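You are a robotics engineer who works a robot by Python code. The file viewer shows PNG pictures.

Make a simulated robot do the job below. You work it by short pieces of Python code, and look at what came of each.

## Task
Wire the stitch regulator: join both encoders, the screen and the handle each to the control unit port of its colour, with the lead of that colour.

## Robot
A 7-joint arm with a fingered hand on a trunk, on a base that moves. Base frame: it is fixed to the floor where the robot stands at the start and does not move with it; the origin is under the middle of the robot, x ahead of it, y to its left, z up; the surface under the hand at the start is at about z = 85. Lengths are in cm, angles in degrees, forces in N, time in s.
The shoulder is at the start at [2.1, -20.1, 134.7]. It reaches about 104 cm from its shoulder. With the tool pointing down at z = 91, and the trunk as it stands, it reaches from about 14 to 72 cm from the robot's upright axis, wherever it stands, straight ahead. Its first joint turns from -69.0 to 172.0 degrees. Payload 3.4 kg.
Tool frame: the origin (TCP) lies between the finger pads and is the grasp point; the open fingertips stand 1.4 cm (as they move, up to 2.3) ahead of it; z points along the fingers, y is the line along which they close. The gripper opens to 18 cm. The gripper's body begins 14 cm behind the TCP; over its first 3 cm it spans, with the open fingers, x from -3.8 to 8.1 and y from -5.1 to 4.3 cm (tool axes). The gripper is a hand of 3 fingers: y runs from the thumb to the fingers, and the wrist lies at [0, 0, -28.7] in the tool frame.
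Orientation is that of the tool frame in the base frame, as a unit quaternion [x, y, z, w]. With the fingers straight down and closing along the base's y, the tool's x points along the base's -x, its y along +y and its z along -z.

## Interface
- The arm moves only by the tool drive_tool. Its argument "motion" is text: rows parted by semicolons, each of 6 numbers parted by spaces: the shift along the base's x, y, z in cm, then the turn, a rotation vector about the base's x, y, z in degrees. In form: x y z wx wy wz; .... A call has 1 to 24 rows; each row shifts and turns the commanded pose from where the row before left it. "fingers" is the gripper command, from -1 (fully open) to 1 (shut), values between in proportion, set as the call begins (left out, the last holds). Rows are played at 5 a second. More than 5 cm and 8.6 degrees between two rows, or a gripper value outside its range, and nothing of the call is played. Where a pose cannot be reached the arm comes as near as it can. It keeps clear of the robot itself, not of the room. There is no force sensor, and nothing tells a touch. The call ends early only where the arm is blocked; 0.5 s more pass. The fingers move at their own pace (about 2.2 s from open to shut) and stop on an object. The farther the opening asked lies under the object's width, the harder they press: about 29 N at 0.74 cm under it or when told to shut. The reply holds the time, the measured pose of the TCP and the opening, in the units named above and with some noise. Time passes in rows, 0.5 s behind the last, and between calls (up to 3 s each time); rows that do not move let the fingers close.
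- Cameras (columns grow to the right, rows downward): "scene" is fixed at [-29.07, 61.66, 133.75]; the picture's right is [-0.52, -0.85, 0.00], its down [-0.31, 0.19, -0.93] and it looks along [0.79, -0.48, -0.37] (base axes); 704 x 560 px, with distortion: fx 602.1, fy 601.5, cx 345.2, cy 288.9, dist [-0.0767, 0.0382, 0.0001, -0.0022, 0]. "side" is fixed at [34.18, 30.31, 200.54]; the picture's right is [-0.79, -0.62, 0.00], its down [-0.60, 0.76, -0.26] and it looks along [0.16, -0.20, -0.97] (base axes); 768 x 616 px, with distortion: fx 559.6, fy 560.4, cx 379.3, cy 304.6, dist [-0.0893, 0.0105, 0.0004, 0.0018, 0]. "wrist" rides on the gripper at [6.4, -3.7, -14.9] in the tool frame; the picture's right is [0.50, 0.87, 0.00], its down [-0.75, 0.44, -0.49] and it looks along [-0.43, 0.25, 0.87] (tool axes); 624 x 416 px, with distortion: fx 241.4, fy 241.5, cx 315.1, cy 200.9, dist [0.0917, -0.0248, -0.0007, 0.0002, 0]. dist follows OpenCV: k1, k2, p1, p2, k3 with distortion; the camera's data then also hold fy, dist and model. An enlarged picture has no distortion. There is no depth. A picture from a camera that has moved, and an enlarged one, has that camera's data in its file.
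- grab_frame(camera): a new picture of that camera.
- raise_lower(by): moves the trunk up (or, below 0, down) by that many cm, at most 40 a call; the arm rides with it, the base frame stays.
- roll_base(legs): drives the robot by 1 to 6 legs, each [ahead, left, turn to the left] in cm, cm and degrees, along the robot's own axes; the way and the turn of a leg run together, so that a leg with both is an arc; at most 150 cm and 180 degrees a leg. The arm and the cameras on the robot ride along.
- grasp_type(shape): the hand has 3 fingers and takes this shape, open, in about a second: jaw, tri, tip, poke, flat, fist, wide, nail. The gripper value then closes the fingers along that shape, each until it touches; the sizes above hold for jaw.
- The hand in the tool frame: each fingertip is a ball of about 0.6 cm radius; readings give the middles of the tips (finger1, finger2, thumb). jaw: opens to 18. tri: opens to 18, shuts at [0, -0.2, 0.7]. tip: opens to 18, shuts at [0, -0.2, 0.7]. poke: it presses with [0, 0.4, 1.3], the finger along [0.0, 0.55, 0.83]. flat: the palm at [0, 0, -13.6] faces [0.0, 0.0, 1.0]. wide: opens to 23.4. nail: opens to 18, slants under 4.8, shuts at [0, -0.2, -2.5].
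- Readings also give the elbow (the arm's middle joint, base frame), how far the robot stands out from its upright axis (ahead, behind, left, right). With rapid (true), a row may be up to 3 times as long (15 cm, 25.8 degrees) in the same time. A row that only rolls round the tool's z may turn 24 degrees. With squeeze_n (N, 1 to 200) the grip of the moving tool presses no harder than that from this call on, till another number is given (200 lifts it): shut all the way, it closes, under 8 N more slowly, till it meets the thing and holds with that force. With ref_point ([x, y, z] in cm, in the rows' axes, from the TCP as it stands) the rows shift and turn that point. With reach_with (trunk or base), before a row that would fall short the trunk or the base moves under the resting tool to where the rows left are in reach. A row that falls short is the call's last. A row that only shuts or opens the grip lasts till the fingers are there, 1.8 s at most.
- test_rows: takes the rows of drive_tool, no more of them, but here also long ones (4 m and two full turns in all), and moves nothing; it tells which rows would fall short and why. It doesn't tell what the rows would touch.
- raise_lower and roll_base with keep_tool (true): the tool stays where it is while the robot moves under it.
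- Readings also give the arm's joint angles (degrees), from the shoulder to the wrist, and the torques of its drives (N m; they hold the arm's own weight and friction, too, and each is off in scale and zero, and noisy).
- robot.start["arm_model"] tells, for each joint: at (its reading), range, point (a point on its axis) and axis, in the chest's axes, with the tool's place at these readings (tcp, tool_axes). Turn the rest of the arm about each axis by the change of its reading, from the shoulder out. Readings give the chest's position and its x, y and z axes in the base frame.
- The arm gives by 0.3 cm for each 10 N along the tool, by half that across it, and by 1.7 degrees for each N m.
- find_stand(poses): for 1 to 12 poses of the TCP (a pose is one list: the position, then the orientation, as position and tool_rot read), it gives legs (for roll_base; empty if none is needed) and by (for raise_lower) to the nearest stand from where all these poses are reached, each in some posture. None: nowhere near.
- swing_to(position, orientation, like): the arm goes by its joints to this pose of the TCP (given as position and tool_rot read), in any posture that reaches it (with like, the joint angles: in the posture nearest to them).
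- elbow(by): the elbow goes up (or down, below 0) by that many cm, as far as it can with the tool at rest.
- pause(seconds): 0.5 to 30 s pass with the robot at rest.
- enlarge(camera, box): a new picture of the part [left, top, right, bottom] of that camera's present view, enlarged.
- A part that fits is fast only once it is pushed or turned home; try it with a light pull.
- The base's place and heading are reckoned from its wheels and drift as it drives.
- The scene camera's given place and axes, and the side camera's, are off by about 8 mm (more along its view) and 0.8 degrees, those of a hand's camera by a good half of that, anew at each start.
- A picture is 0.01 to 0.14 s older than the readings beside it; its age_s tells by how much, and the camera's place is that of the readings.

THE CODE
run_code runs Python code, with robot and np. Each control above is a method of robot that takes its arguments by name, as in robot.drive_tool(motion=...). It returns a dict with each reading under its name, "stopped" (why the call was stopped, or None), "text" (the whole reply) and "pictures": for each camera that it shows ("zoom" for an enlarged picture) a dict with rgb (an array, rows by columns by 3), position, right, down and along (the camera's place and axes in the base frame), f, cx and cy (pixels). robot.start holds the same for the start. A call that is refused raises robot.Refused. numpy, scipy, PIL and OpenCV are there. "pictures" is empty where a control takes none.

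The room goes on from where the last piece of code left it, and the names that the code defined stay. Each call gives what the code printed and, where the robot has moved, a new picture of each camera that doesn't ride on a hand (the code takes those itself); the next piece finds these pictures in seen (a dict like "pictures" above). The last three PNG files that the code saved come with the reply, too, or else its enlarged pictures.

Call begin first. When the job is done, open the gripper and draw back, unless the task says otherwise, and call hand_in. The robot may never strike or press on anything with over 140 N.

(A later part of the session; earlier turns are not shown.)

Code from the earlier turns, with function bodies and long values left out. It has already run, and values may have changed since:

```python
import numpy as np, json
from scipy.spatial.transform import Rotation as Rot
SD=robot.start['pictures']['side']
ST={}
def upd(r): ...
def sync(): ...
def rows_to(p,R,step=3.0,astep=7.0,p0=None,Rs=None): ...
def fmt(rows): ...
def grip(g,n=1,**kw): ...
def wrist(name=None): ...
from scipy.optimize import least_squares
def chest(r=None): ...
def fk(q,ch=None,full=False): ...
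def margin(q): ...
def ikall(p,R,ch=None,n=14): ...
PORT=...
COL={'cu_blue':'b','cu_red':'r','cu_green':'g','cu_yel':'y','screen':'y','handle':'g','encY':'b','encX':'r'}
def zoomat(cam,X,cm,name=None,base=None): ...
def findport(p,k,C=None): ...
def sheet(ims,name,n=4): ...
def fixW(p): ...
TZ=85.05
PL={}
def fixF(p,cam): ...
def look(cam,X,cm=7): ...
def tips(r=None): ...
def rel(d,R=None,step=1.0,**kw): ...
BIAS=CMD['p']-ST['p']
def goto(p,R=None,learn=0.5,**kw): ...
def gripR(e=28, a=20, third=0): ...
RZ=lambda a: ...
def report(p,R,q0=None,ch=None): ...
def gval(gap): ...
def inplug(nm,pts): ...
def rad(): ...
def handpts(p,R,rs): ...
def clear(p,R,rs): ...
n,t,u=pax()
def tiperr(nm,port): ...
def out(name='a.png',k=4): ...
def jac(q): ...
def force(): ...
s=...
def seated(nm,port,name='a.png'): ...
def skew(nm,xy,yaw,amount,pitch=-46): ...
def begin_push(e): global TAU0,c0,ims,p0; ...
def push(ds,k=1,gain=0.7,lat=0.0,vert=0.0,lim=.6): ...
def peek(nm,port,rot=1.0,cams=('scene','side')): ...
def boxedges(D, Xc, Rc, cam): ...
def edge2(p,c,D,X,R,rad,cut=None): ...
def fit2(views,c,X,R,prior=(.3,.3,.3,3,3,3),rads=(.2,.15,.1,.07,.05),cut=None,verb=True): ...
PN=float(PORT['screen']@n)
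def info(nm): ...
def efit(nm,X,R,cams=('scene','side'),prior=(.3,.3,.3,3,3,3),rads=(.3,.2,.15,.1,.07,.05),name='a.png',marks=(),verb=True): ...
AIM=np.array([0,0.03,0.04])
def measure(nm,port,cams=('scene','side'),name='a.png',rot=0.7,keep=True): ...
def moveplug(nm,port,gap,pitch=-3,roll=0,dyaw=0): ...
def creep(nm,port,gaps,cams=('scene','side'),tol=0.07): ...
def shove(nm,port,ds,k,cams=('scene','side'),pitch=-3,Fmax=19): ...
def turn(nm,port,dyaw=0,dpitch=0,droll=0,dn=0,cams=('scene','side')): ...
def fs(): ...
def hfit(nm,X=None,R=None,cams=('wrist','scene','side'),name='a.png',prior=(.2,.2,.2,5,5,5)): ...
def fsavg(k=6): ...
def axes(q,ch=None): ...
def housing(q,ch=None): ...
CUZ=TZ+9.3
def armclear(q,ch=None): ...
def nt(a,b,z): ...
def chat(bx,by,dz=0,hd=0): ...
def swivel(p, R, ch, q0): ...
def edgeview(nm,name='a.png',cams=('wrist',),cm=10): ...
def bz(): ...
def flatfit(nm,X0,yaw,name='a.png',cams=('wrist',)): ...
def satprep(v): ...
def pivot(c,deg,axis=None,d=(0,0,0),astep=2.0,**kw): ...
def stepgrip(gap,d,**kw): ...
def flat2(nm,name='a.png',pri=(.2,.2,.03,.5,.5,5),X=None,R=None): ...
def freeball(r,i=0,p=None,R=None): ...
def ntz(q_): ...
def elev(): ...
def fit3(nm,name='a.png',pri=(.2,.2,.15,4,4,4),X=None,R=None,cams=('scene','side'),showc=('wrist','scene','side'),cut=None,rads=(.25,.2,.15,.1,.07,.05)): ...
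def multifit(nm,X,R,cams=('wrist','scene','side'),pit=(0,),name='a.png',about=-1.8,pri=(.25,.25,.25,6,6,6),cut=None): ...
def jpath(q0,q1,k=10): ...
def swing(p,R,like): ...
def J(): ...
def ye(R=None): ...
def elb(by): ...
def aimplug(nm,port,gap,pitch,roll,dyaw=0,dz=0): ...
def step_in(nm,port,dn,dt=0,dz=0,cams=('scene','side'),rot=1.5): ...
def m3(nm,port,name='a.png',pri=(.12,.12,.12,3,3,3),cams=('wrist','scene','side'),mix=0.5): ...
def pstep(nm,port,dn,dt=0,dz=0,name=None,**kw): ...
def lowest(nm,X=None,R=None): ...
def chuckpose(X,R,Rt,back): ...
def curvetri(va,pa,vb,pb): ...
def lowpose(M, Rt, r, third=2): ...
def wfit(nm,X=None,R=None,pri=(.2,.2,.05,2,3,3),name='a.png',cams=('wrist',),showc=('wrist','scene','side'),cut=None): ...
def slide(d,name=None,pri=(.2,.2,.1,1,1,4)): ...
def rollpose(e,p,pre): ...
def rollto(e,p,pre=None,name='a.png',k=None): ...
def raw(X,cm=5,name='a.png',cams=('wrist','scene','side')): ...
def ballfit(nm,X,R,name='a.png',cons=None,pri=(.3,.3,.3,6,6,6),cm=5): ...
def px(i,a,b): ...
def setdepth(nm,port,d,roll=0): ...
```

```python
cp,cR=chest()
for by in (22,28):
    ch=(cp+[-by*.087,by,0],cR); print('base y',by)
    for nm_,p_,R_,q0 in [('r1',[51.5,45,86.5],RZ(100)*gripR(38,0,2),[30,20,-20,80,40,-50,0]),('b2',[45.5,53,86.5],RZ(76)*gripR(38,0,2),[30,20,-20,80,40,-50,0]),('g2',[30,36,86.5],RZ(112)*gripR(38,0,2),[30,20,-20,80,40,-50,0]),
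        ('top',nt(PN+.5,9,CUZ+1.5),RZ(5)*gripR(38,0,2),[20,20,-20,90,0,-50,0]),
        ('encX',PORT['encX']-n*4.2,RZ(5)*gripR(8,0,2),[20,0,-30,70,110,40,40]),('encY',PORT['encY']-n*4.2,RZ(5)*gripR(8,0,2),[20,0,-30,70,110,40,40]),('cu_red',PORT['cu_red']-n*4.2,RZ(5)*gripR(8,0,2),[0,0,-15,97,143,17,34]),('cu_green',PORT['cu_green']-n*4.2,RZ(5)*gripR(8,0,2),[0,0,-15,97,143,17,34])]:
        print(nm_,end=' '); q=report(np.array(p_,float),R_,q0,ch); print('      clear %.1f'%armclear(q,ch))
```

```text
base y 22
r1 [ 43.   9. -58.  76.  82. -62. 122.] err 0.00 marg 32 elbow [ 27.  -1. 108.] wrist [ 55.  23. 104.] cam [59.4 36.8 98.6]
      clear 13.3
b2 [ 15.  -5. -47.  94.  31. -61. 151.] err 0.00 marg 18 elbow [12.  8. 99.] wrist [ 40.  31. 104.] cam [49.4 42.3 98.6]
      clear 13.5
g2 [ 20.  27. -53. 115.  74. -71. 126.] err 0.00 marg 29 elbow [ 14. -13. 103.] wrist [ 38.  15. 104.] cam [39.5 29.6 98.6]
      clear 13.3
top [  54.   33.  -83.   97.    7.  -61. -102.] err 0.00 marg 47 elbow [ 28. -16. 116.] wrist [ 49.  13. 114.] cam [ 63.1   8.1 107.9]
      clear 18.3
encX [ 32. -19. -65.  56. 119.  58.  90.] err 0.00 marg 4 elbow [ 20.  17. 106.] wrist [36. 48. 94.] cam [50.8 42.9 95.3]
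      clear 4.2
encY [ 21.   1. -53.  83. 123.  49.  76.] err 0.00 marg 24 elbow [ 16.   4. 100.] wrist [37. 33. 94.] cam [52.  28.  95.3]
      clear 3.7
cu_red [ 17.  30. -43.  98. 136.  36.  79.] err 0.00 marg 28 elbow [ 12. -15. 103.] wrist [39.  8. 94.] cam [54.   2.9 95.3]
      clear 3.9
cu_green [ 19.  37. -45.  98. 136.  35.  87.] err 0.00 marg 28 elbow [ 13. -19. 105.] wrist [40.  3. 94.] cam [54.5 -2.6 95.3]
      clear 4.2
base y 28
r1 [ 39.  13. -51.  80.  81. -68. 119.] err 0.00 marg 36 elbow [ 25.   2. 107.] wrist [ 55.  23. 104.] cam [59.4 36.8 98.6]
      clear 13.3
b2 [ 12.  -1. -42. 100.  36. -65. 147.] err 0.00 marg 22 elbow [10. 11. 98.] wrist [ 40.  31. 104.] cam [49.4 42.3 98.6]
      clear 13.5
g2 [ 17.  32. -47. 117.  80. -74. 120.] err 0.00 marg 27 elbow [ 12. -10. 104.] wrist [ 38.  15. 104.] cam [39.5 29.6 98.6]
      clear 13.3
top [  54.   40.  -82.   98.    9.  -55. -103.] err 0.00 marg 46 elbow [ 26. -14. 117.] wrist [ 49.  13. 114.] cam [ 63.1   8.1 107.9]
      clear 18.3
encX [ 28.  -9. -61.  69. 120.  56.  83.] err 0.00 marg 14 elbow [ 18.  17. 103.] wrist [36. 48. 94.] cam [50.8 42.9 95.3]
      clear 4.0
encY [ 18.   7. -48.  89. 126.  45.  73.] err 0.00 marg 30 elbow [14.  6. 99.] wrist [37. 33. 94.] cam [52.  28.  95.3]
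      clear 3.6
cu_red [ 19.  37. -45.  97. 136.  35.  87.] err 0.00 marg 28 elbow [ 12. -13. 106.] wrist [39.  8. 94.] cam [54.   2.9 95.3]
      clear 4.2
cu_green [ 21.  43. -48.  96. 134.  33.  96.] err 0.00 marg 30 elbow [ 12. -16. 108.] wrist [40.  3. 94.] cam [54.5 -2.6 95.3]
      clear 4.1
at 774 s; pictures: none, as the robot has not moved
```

```python
rel(-n*3+u*5,step=2); print(ST['p'],J(),ST['r']['elbow'])
r=upd(robot.roll_base(legs=[[-2.4,28,0]])); print(r['text']); sync(); BIAS[:]=0
```

```text
[ 61.34  -0.71 103.71] [ -2.4   3.1 -20.5 121.7 155.6  39.7  23.2] [3.22, -21.37, 96.52]
t: 777.6
position: [58.95, 27.27, 103.71]
tool_rot: [0.558, -0.509, 0.445, -0.481]
finger_gap: 2.74
shape: jaw
fingertips: [[1.82, 1.01, 0.66], [-1.81, 1.07, 0.68], [-0.03, -2.02, 0.74]]
joint angles: [-2.5, 3.6, -20.1, 121.9, 156.0, 39.5, 23.5]
joint torques: [10.38, -4.65, 1.53, 9.68, 0.29, -0.45, -0.22]
elbow: [0.85, 6.31, 96.5]
trunk travel left (down, up): [-45.8, 8.5]
robot x, y, heading: [-2.61, 27.39, 0.1]
stands out: [63.5, 27.2, 25.9, 27.8]
chest position: [-2.19, 28.37, 135.06]
chest axes: [[1.0, 0.0017, -0.0051], [-0.0018, 1.0, -0.0048], [0.0051, 0.0048, 1.0]]
at 778 s; pictures: scene, side
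```

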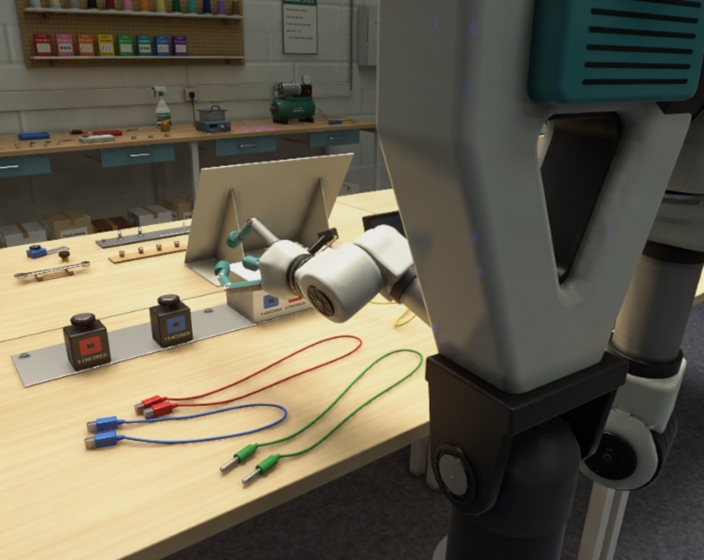

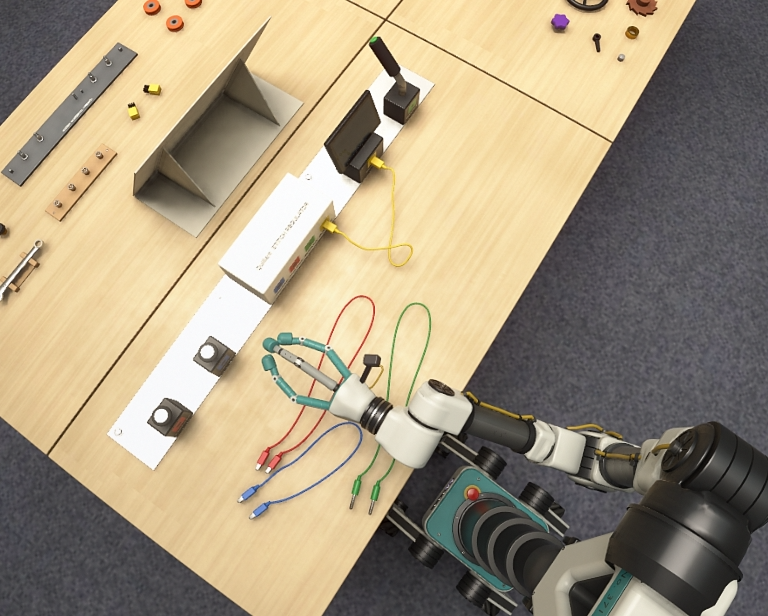

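```python
OB2=[]
def obs2(keys):
    b=wrist(); o=[]
    for k in keys:
        p=zoomat('wrist',PORT[k],7.5,base=b)
        if p is None: continue
        p=fixW(p); X,im=findport(p,k); o.append(im)
        if X is not None: OB2.append((k,p['position'].copy(),X.copy())); d=X-PORT[k]; print(k,'dt,dz',round(d@t,2),round(d[2],2),'ray',np.round([(X-p['position'])@a for a in (n,t,u)],1))
    return o
print(COL)
grip(gval(9),4)
o=[]
goto(nt(PN-9,18,TZ+13),RZ(0)*gripR(14,0,2),step=3); o+=obs2(['cu_blue','cu_red','cu_green','encY'])
goto(nt(PN-8,8,TZ+11),RZ(5)*gripR(14,0,2),step=3); o+=obs2(['cu_blue','cu_red','cu_green'])
wrist('b.png'); sheet(o,'a.png',4); print(J())
```

```text
{'cu_blue': 'b', 'cu_red': 'r', 'cu_green': 'g', 'cu_yel': 'y', 'screen': 'y', 'handle': 'g', 'encY': 'b', 'encX': 'r'}
gap 8.95 tips [[4.44, 2.62, 0.69], [-4.34, 2.58, 0.75], [-0.04, -5.05, 0.73]] pos [58.98, 26.75, 103.73]
cu_red dt,dz -0.44 -0.2 ray [ 23.2  -7.9 -15.6]
cu_blue dt,dz -0.29 -0.16 ray [ 21.7   8.8 -13.5]
cu_green dt,dz -0.37 -0.18 ray [ 21.7  -2.4 -13.6]
[  9.3  33.  -28.4 113.1 163.1  40.8  51.3]
at 784 s; pictures: scene, side, b.png, a.png
```

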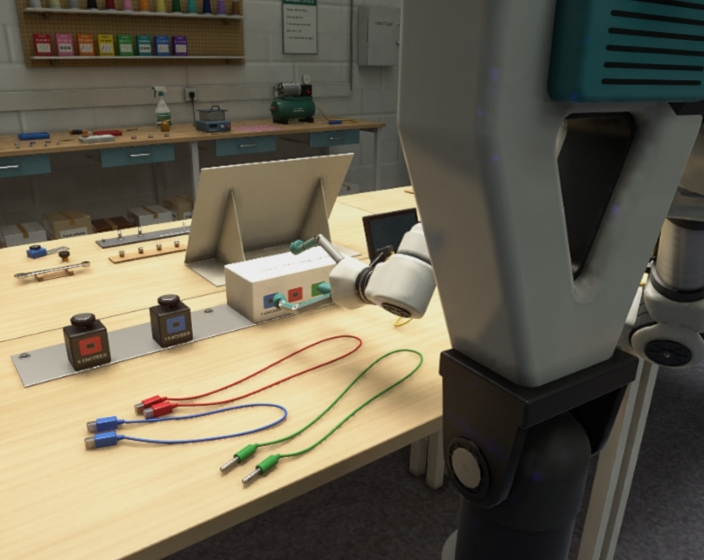

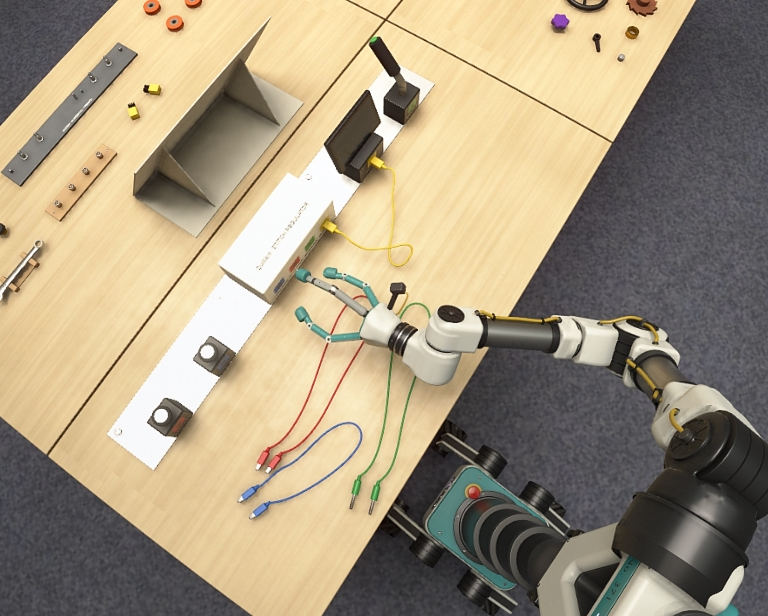

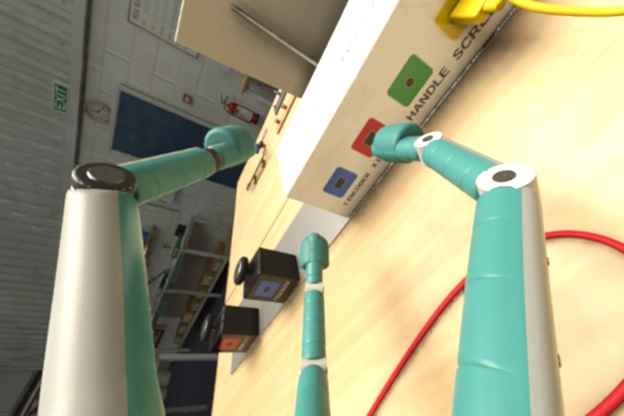

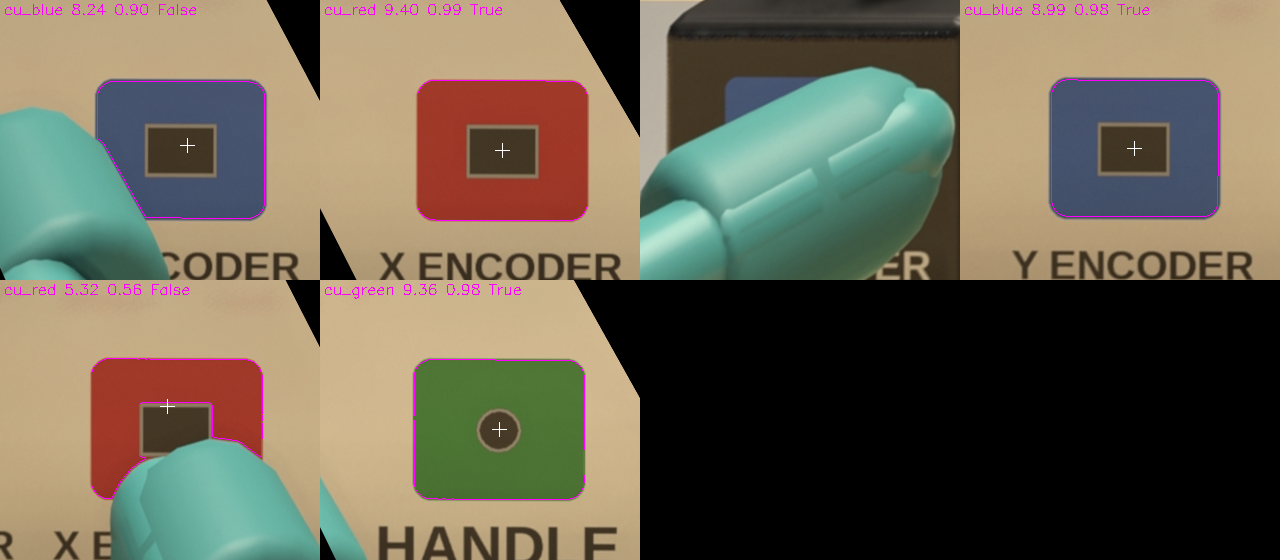

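```python
o=[]
goto(nt(PN-7,10,TZ+7.5),RZ(-10)*gripR(14,0,2),step=3); o+=obs2(['cu_blue','cu_red','cu_green','encY'])
goto(nt(PN-8,24,TZ+9),RZ(-10)*gripR(14,0,2),step=3); o+=obs2(['cu_blue','cu_red','encY','encX'])
goto(nt(PN-7,36,TZ+9),RZ(0)*gripR(14,0,2),step=3); o+=obs2(['encY','encX']); print(J(),armclear(J()))
goto(nt(PN-7,48,TZ+9),RZ(0)*gripR(14,0,2),step=3); o+=obs2(['encY','encX']); print(J(),armclear(J()))
sheet(o,'a.png',4)
```

```text
cu_blue dt,dz -0.33 -0.09 ray [ 21.7   3.  -10.3]
cu_red dt,dz -0.39 -0.1 ray [ 21.7  -2.6 -10.3]
cu_green dt,dz -0.46 -0.11 ray [ 21.7  -8.3 -10.3]
encY dt,dz -0.0 -0.04 ray [ 21.9  22.9 -10.3]
cu_blue dt,dz -0.3 -0.13 ray [ 22.8 -11.  -11.9]
encX dt,dz 0.09 -0.13 ray [ 23.   23.9 -11.9]
encY dt,dz -0.24 -0.26 ray [ 21.2  -0.9 -11.9]
[ 12.   -7.  -41.1  94.5 127.1  52.8  54.3] 10.435661524926658
encX dt,dz -0.3 -0.27 ray [ 21.4   2.3 -11.6]
[ 20.3 -18.4 -51.1  76.1 119.2  60.2  66.6] 10.54347239444175
at 790 s; pictures: scene, side, a.png
```

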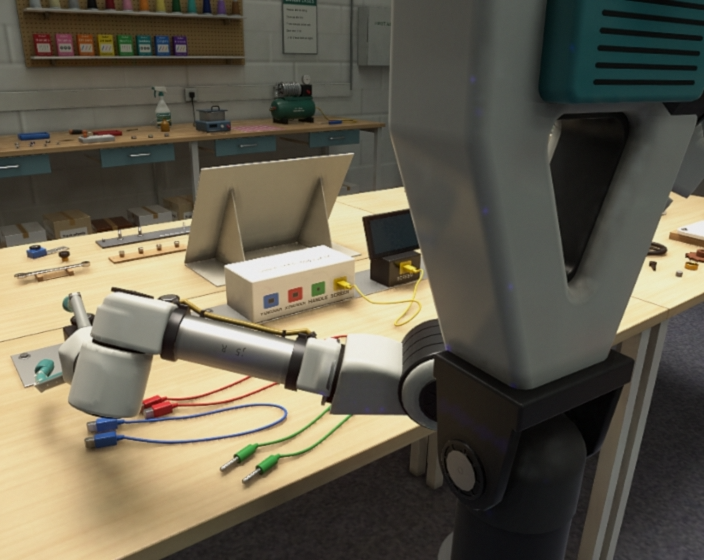

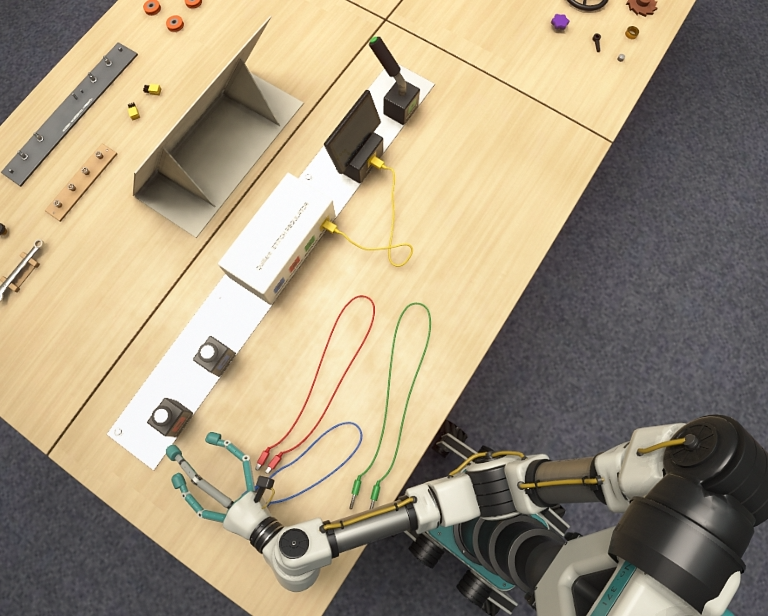

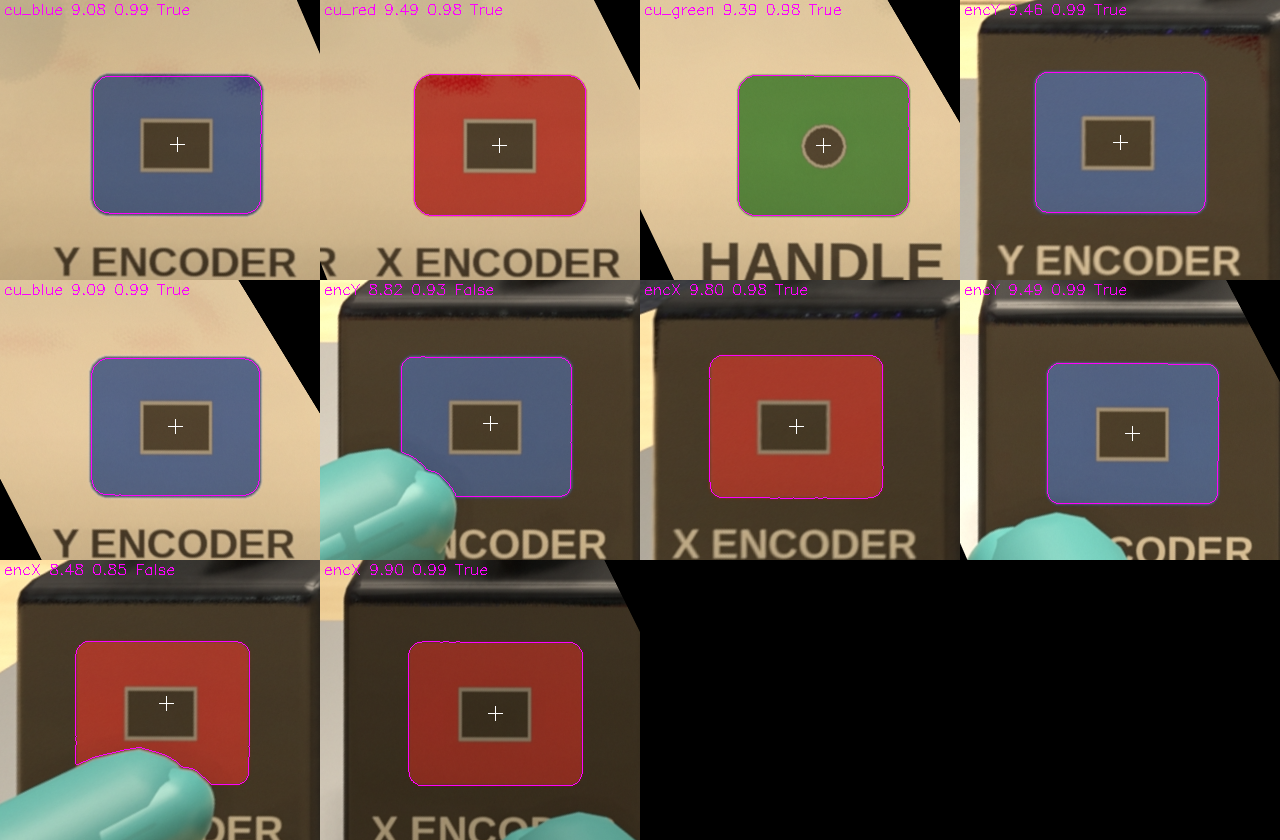

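```python
goto(nt(PN-10,30,TZ+20),RZ(0)*gripR(14,0,2),step=4)
goto(nt(PN-14,-2,TZ+24),RZ(-10)*gripR(14,0,2),step=4); print(J())
FO=[]; o=[]
for k in ('cu_blue','cu_red','cu_green','encY','encX'):
    for cam in ('scene','side'):
        p=look(cam,PORT[k],7.5); X,im=findport(p,k); o.append(im)
        if X is not None: FO.append((k,p['position'].copy(),X.copy(),cam)); d=X-PORT[k]; print(k,cam,round(d@t,3),round(d[2],3))
sheet(o,'a.png',4)
def res(x):
    P=dict(PORT); P['encY']=nt(x[3],x[4],x[5]); P['encX']=nt(x[6],x[7],x[8]); r=[]
    for k,o_,X in OB2:
        d=(X-o_)/np.linalg.norm(X-o_); r+=list(np.cross(P[k]-o_-x[:3],d)/.07)
    for k,o_,X,cam in FO:
        if k.startswith('enc'): d=(X-o_)/np.linalg.norm(X-o_); r+=list(np.cross(P[k]-o_,d)/.07)
    return np.r_[r,(x[3]-PN)/.1,(x[6]-PN)/.1]
s=least_squares(res,np.r_[0,0,0,PN,PORT['encY']@t,89.55,PN,PORT['encX']@t,89.55]); print(s.x.round(3),np.sqrt(np.mean(s.fun**2)),[(k,ntz(v)) for k,v in PORT.items()])
```

```text
Traceback (most recent call last):
  File "code220", line 2, in <module>
    goto(nt(PN-14,-2,TZ+24),RZ(-10)*gripR(14,0,2),step=4); print(J())
    ~~~~^^^^^^^^^^^^^^^^^^^^^^^^^^^^^^^^^^^^^^^^^^^^^^^^^
  File "code25", line 15, in goto
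    kw.setdefault('quiet',True); r=go(np.array(p,float)+BIAS,R,**kw); e=CMD['p']-ST['p']-BIAS
                                   ~~^^^^^^^^^^^^^^^^^^^^^^^^^^^^^^^
  File "code51", line 8, in go
    if 'every row is in reach' not in t: raise Short(t[:400])
                                         ^^^^^^^^^^^^^^^^^^^^
Short: would fall short: row 8, 9 (row 8: joint 5 at its end (1 is at the shoulder); short by 2.4 cm and 1.0 degrees; another posture of the arm reaches the last pose; with reach_with the robot looks for a place from which the rows are in reach)
fingertips at the last pose, as now bent (base frame): [[57.6, -1.2, 106.3], [59.1, 7.5, 106.3], [60.3, 2.8, 113.8]]
at 793 s; pictures: scene, side
```

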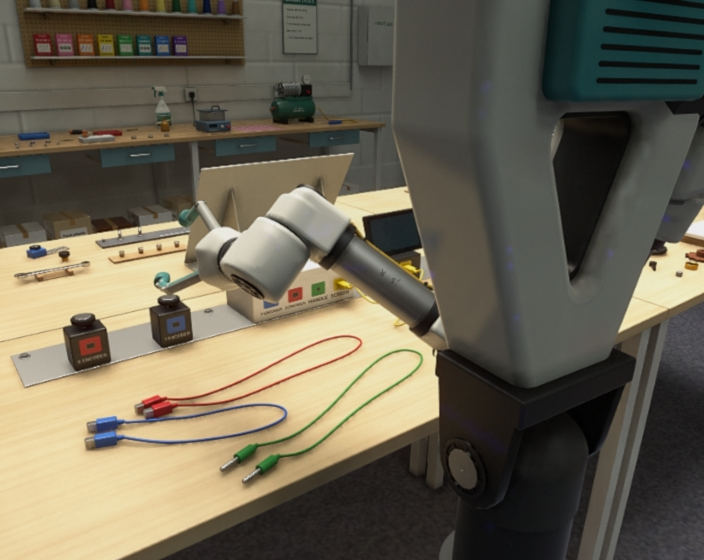

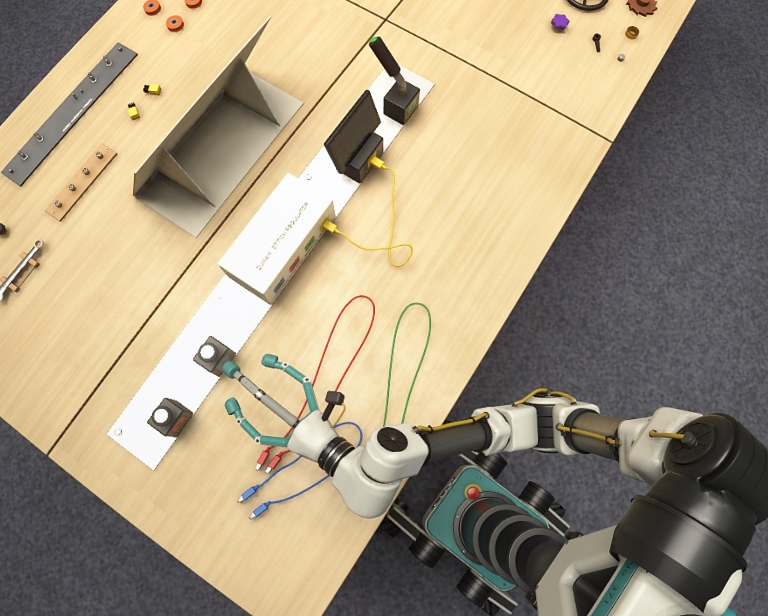

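```python
def fkR(q): p,Rm=fk(q); return p,Rot.from_matrix(Rm)
def other(q):
    q=np.array(q,float); w=lambda a:(a+180)%360-180
    return np.r_[q[:4],w(q[4]+180),-q[5],w(q[6]+180)]
print(J())
q=J().copy(); q[0]=15;q[1]=15;q[2]=-35;q[3]=100;q[4]=140;q[5]=18;q[6]=60
p_,R_=fkR(q); print(p_,ye(R_),fkR(other(q))[0],other(q), fk(q,full=True)[2][[3,5]])
print(robot.test_rows(motion=fmt(rows_to(p_,R_,4,7)))['text'])
```

```text
[ 15.6   4.2 -42.5 117.3 142.6  68.3  42.9]
[ 66.359  34.323 100.998] [21.7 -4. ] [ 68.149  27.696 112.333] [  15.   15.  -35.  100.  -40.  -18. -120.] [[11.911 -0.111 99.625]
 [39.731 23.739 99.019]]
every row is in reach
fingertips at the last pose, as now bent (base frame): [[68.9, 30.3, 98.4], [65.6, 38.5, 98.6], [66.9, 34.1, 106.2]]
at 793 s; pictures: scene, side
```

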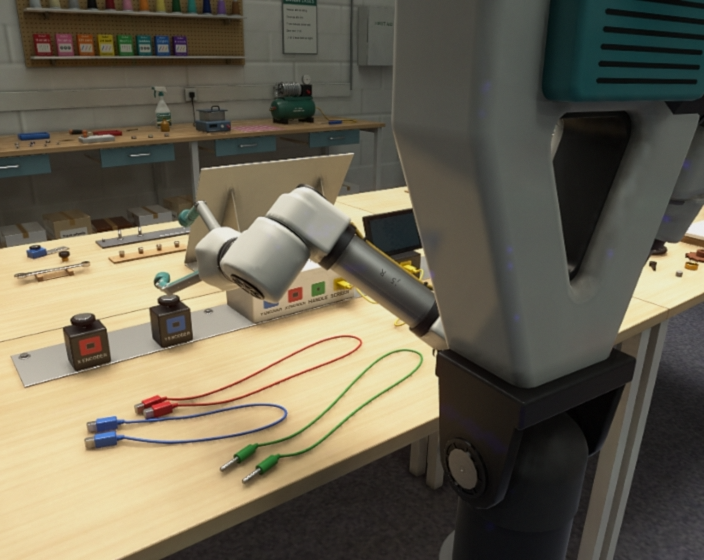

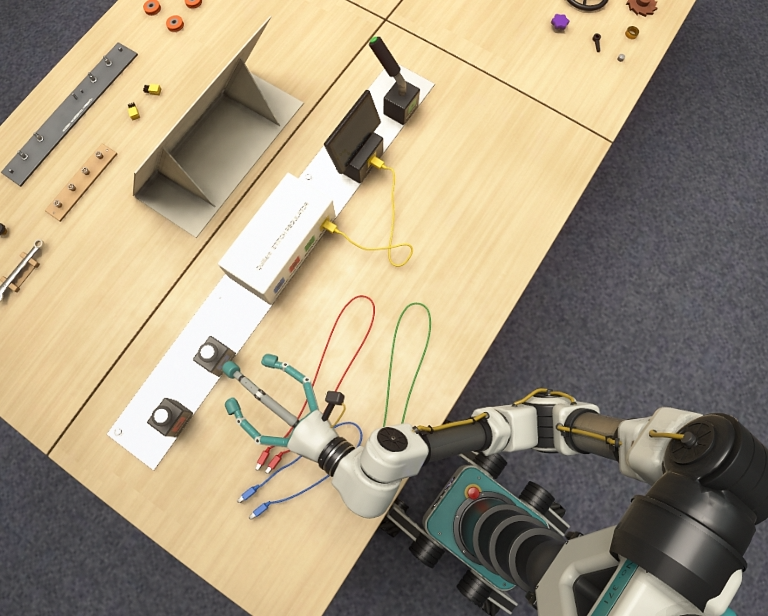

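```python
def jcheck(qa,qb,rs=2.0,verb=True):
    qa,qb=np.array(qa,float),np.array(qb,float); P=[];H=[];A=[]
    for s in np.linspace(0,1,21):
        q=qa+(qb-qa)*s; p,R_=fkR(q); P.append(p); h=handpts(p,R_,rs)[:13]; H.append((h[:,2]-h[:,3]).min()-TZ); A.append(armclear(q))
    P=np.array(P); d=P[-1]-P[0]; L=np.linalg.norm(d); s=np.clip((P-P[0])@d/max(L*L,1e-6),0,1); dev=np.linalg.norm(P-P[0]-s[:,None]*d,axis=1).max()
    if verb: print('to',P[-1].round(),ye(R_),'dev %.1f sink %.1f hand clear %.1f arm clear %.1f nmax %.1f'%(dev,min(P[0,2],P[-1,2])-P[:,2].min(),min(H),min(A),(P@n).max()))
    return dev,min(P[0,2],P[-1,2])-P[:,2].min(),min(H),min(A)
def jgo(q):
    p,R_=fkR(q); return swing(p-OFF,R_,q)
OFF=np.zeros(3)
QF=np.array([15,12,-35,118,140,20,60.])
QM=np.array([15,12,-35,118,60,-10,60.])
QN=np.array([25,15,-40,110,40,-60,60.])
jcheck(J(),QF); jcheck(QF,QM); jcheck(QM,QN); jcheck(J(),QN)
```

```text
to [ 60.  39. 121.] [ 25.6 -20.8] dev 2.1 sink 0.0 hand clear 18.0 arm clear 19.6 nmax 64.7
to [ 57.  42. 123.] [ 51.2 -23.6] dev 2.7 sink 0.0 hand clear 28.0 arm clear 19.2 nmax 62.9
to [ 58.  41. 100.] [59.  32.1] dev 4.3 sink 0.0 hand clear 12.6 arm clear 21.0 nmax 61.6
to [ 58.  41. 100.] [59.  32.1] dev 23.2 sink 0.0 hand clear 12.6 arm clear 19.8 nmax 65.6
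at 793 s; pictures: none, as the robot has not moved
```

```python
grip(gval(2.6),3)
jgo(QF); jgo(QM)
FO=[]; o=[]
for k in ('cu_blue','cu_red','cu_green','encY','encX'):
    for cam in ('scene','side'):
        p=look(cam,PORT[k],7.5); X,im=findport(p,k); o.append(im)
        if X is not None: FO.append((k,p['position'].copy(),X.copy(),cam)); d=X-PORT[k]; print(k,cam,round(d@t,3),round(d[2],3))
sheet(o,'a.png',4)
```

```text
gap 2.56 tips [[1.71, 0.92, 0.69], [-1.68, 0.94, 0.67], [0.1, -1.86, 0.67]] pos [59.56, 34.93, 105.11]
swing [59.7, 39.34, 120.52] [58.2, 28.5, -87.2, 119.4, 127.3, 64.5, 103.9] None
swing [57.4, 41.29, 123.43] [74.3, 35.1, -102.8, 118.7, 112.2, 50.6, 46.4] None
cu_blue scene 0.006 -0.015
cu_red scene 0.002 -0.01
cu_red side 0.011 0.044
cu_green scene -0.009 -0.006
cu_green side -0.02 -0.023
encY scene 0.002 -0.005
encX scene 0.004 -0.007
at 798 s; pictures: scene, side, a.png
```

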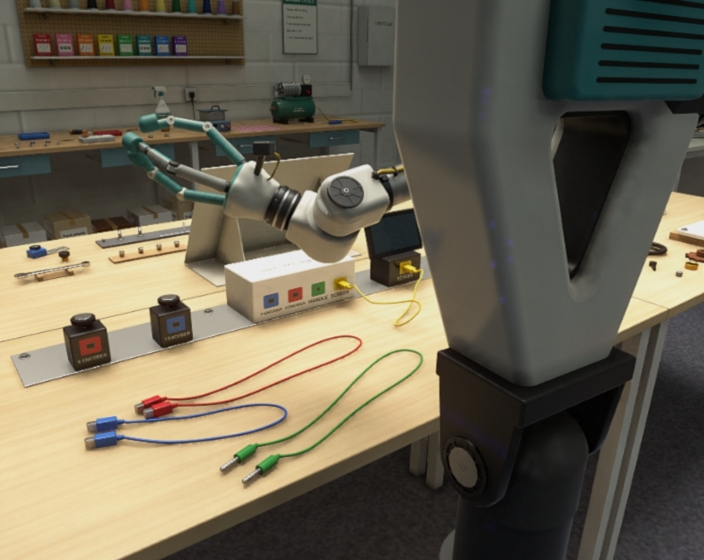

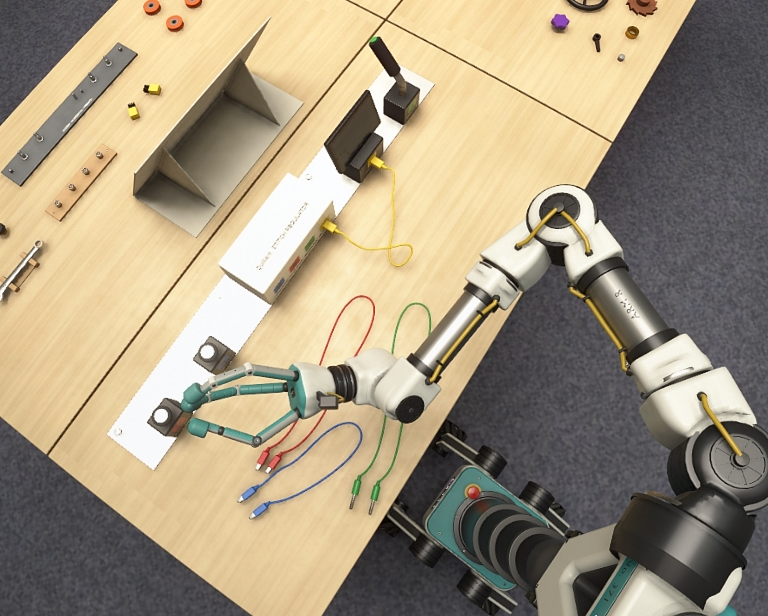

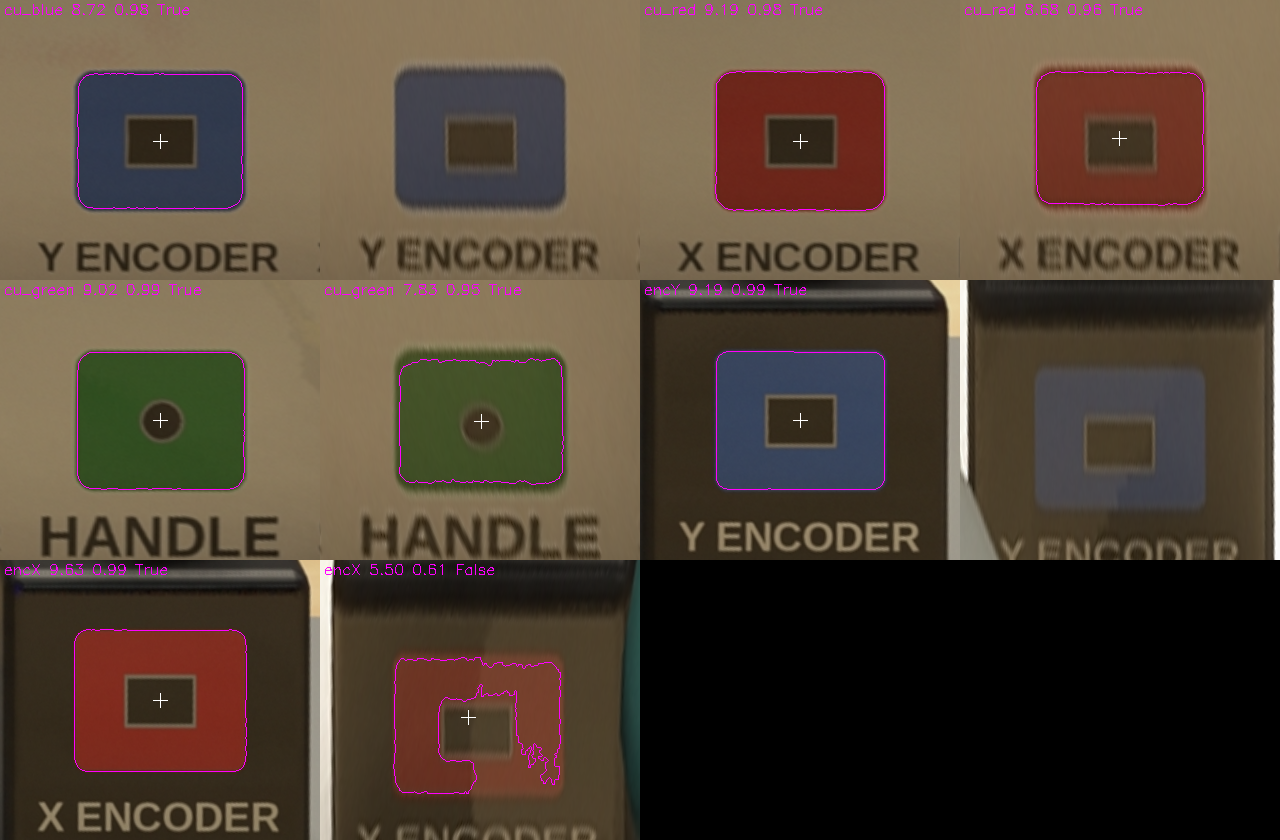

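```python
sp=fixF(SD,'side')['position']
FO+= [('encY',sp,PORT['encY']-u*.38,'side'),('encX',sp,PORT['encX']+t*.02-u*.48,'side')]
def res(x):
    P=dict(PORT); P['encY']=nt(x[3],x[4],x[5]); P['encX']=nt(x[6],x[7],x[8]); r=[]
    for k,o_,X in OB2:
        d=(X-o_)/np.linalg.norm(X-o_); r+=list(np.cross(P[k]-o_-x[:3],d)/.1)
    for k,o_,X,cam in FO:
        if k.startswith('enc'): d=(X-o_)/np.linalg.norm(X-o_); r+=list(np.cross(P[k]-o_,d)/.02)
    return np.r_[r]
s=least_squares(res,np.r_[0,0,0,PN,PORT['encY']@t,89.55,PN,PORT['encX']@t,89.55]); x=s.x; print(x.round(3),np.sqrt(np.mean(s.fun**2)),[(k,ntz(v)) for k,v in PORT.items()])
for nm_,p_,yaw in [('r1',[51.5,45,86.5],100),('b2',[45.5,53,86.5],76),('g2',[30,36,86.5],112),('g1',[33.4,38,86.5],112)]:
    for e_ in (38,55):
        print(nm_,e_); 
        for q in ikall(np.array(p_),RZ(yaw)*gripR(e_,0,2),n=10): print('   ',q.round(),'m %.0f'%margin(q),'elb',fk(q,full=True)[2][3].round(),'c %.1f'%armclear(q))
```

```text
[ 0.187  0.345  0.022 72.557 29.771 89.595 72.598 44.713 89.596] 0.6824135573692246 [('cu_blue', array([ 0.01, 10.22, -4.76])), ('cu_red', array([-0.  ,  4.63, -4.77])), ('cu_green', array([ 0.01, -0.96, -4.79])), ('cu_yel', array([ 0.02, -6.55, -4.81])), ('screen', array([  0.  , -25.16,  -4.85])), ('handle', array([ -0.05, -42.15,  -4.85])), ('encY', array([ 0.16, 29.75, -4.8 ])), ('encX', array([ 0.23, 44.72, -4.8 ]))]
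r1 38
    [ 50.  17. -74.  57. -68.  56. -87.] m 40 elb [ 29.  -0. 112.] c 8.9
    [  67.   19. -111.   62.  -27.   40. -101.] m 36 elb [ 34.  -2. 120.] c 9.0
    [ 36.  10. -44.  80.  76. -73. 118.] m 33 elb [ 24.   4. 106.] c 13.3
r1 55
    [ 60.  15. -82.  62. -83.  57. -66.] m 38 elb [ 33.   1. 117.] c 16.6
    [  73.   17. -101.   85.   97.  -43.  140.] m 32 elb [ 36.   0. 124.] c 19.4
    [ 40.   7. -52.  84.  61. -80. 133.] m 30 elb [ 26.   5. 107.] c 19.3
b2 38
    [  47.   19.  -80.   83. -109.   30.  -26.] m 42 elb [ 28.  -2. 110.] c 12.2
    [  68.   18. -119.   94.    3.  -13. -113.] m 28 elb [ 34.  -1. 120.] c 9.2
    [  92.   -0. -136.   98.  159.   19.  122.] m 5 elb [ 38.  11. 134.] c 13.3
b2 55
    [  61.   12.  -89.   81. -113.   46.   -8.] m 35 elb [ 33.   3. 117.] c 20.2
    [ 20.  -6. -48.  96.  25. -81. 158.] m 14 elb [ 15.  14. 100.] c 19.8
g2 38
    [ 36.  40. -72.  95. -78.  55. -82.] m 49 elb [ 19. -14. 111.] c 8.9
    [ 15.  30. -44. 117.  78. -76. 120.] m 27 elb [ 11. -10. 103.] c 13.3
g2 55
    [ 50.  37. -82. 103. -96.  58. -56.] m 41 elb [ 25. -13. 115.] c 16.9
    [  62.   39. -101.  124.   71.  -48.  152.] m 20 elb [ 28. -14. 120.] c 19.6
    [  97.   21. -147.  123.   51.   -8. -172.] m 0 elb [ 36.  -4. 137.] c 20.2
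g1 38
    [ 40.  35. -74.  88. -76.  56. -83.] m 56 elb [ 22. -12. 110.] c 8.9
    [ 35.  36. -65. 111.  88. -60. 122.] m 33 elb [ 20. -12. 109.] c 13.3
    [ 14.  20. -37. 110.  73. -86. 117.] m 29 elb [ 11.  -3. 100.] c 13.3
    [  74.   33. -127.   95.  -26.   28. -112.] m 20 elb [ 32. -11. 124.] c 9.2
g1 55
    [ 52.  33. -83.  96. -93.  58. -59.] m 48 elb [ 27. -10. 115.] c 16.8
    [ 43.  33. -75. 118.  70. -67. 142.] m 26 elb [ 23. -10. 111.] c 19.4
at 798 s; pictures: none, as the robot has not moved
```

```python
PORT['encY']=nt(x[3],x[4],x[5]); PORT['encX']=nt(x[6],x[7],x[8])
OFF=x[:3].copy()
def upd(r):
    r=dict(r)
    if '_off' not in r:
        r['position']=list(np.array(r['position'])+OFF); r['chest position']=list(np.array(r['chest position'])+OFF); r['_off']=True
    ST['r']=r; ST['p']=np.array(r['position'],float); ST['R']=Rot.from_quat(r['tool_rot']); return r
_fixW0=globals().get('_fixW0',fixW)
def fixW(p):
    p=_fixW0(p); p['position']=p['position']+OFF; return p
upd(robot.pause(seconds=.5)); sync()
print(ST['p'],J())
QN=np.array([30,15,-45,105,60,-65,110.]); jcheck(J(),QN)
try: jgo(QN)
except robot.Refused as ex: print('refused',ex)
```

```text
[ 57.587  41.625 123.452] [  74.3   35.1 -102.8  118.8  112.2   50.6   46.4]
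to [51. 47. 96.] [81.9 35.2] dev 15.0 sink 0.0 hand clear 8.7 arm clear 21.3 nmax 60.8
swing [np.float64(51.27730188292567), np.float64(46.69497373149792), np.float64(96.23218419034484)] [30.1, 14.5, -45.2, 104.9, 59.6, -65.1, 110.3] None
at 802 s; pictures: scene, side
```

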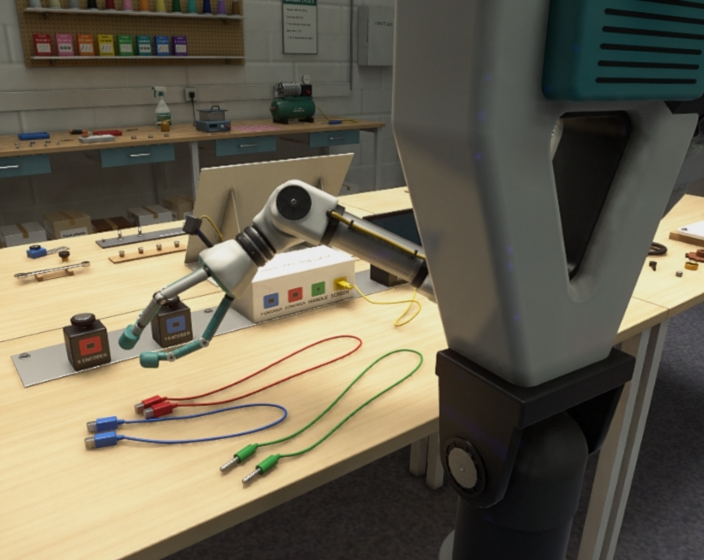

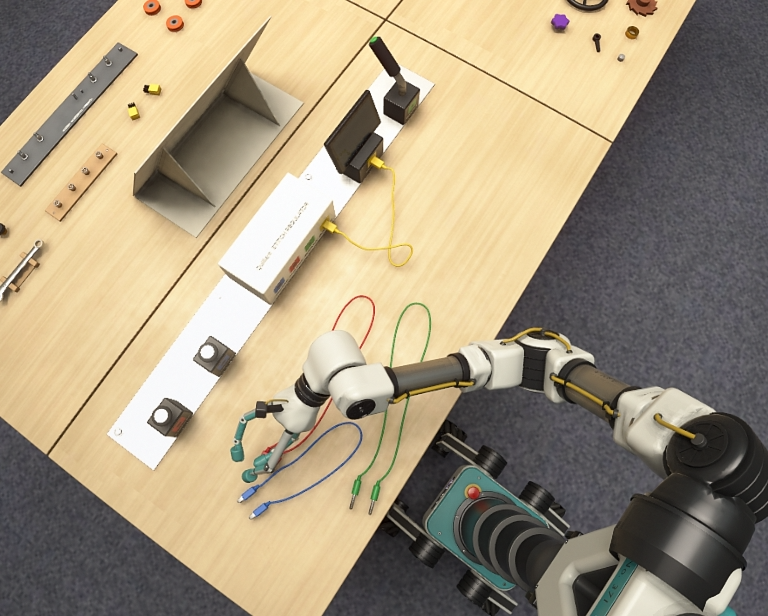

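```python
grip(gval(8),3)
goto([52,40,95],RZ(100)*gripR(45,0,2),step=2); print(J(),clear(ST['p'],ST['R'],rad()))
C=np.array([50.3,45.5,TZ+.8]); V=[look(k,C,9) for k in ('wrist','scene','side')]; ST['V']=V
sheet([v['rgb'] for v in V],'a.png',2)
```

```text
gap 7.92 tips [[4.05, 2.31, 0.72], [-3.98, 2.28, 0.75], [-0.03, -4.63, 0.74]] pos [np.float64(51.25730188292567), np.float64(46.75497373149791), np.float64(96.47218419034485)]
[ 38.9  14.4 -41.1  94.5  72.2 -84.9 131.6] balls [ 7.27  7.28 12.14] knuckles [12.19 12.16 20.56] cam 21.1 wrist 22.4
at 805 s; pictures: scene, side, a.png
```

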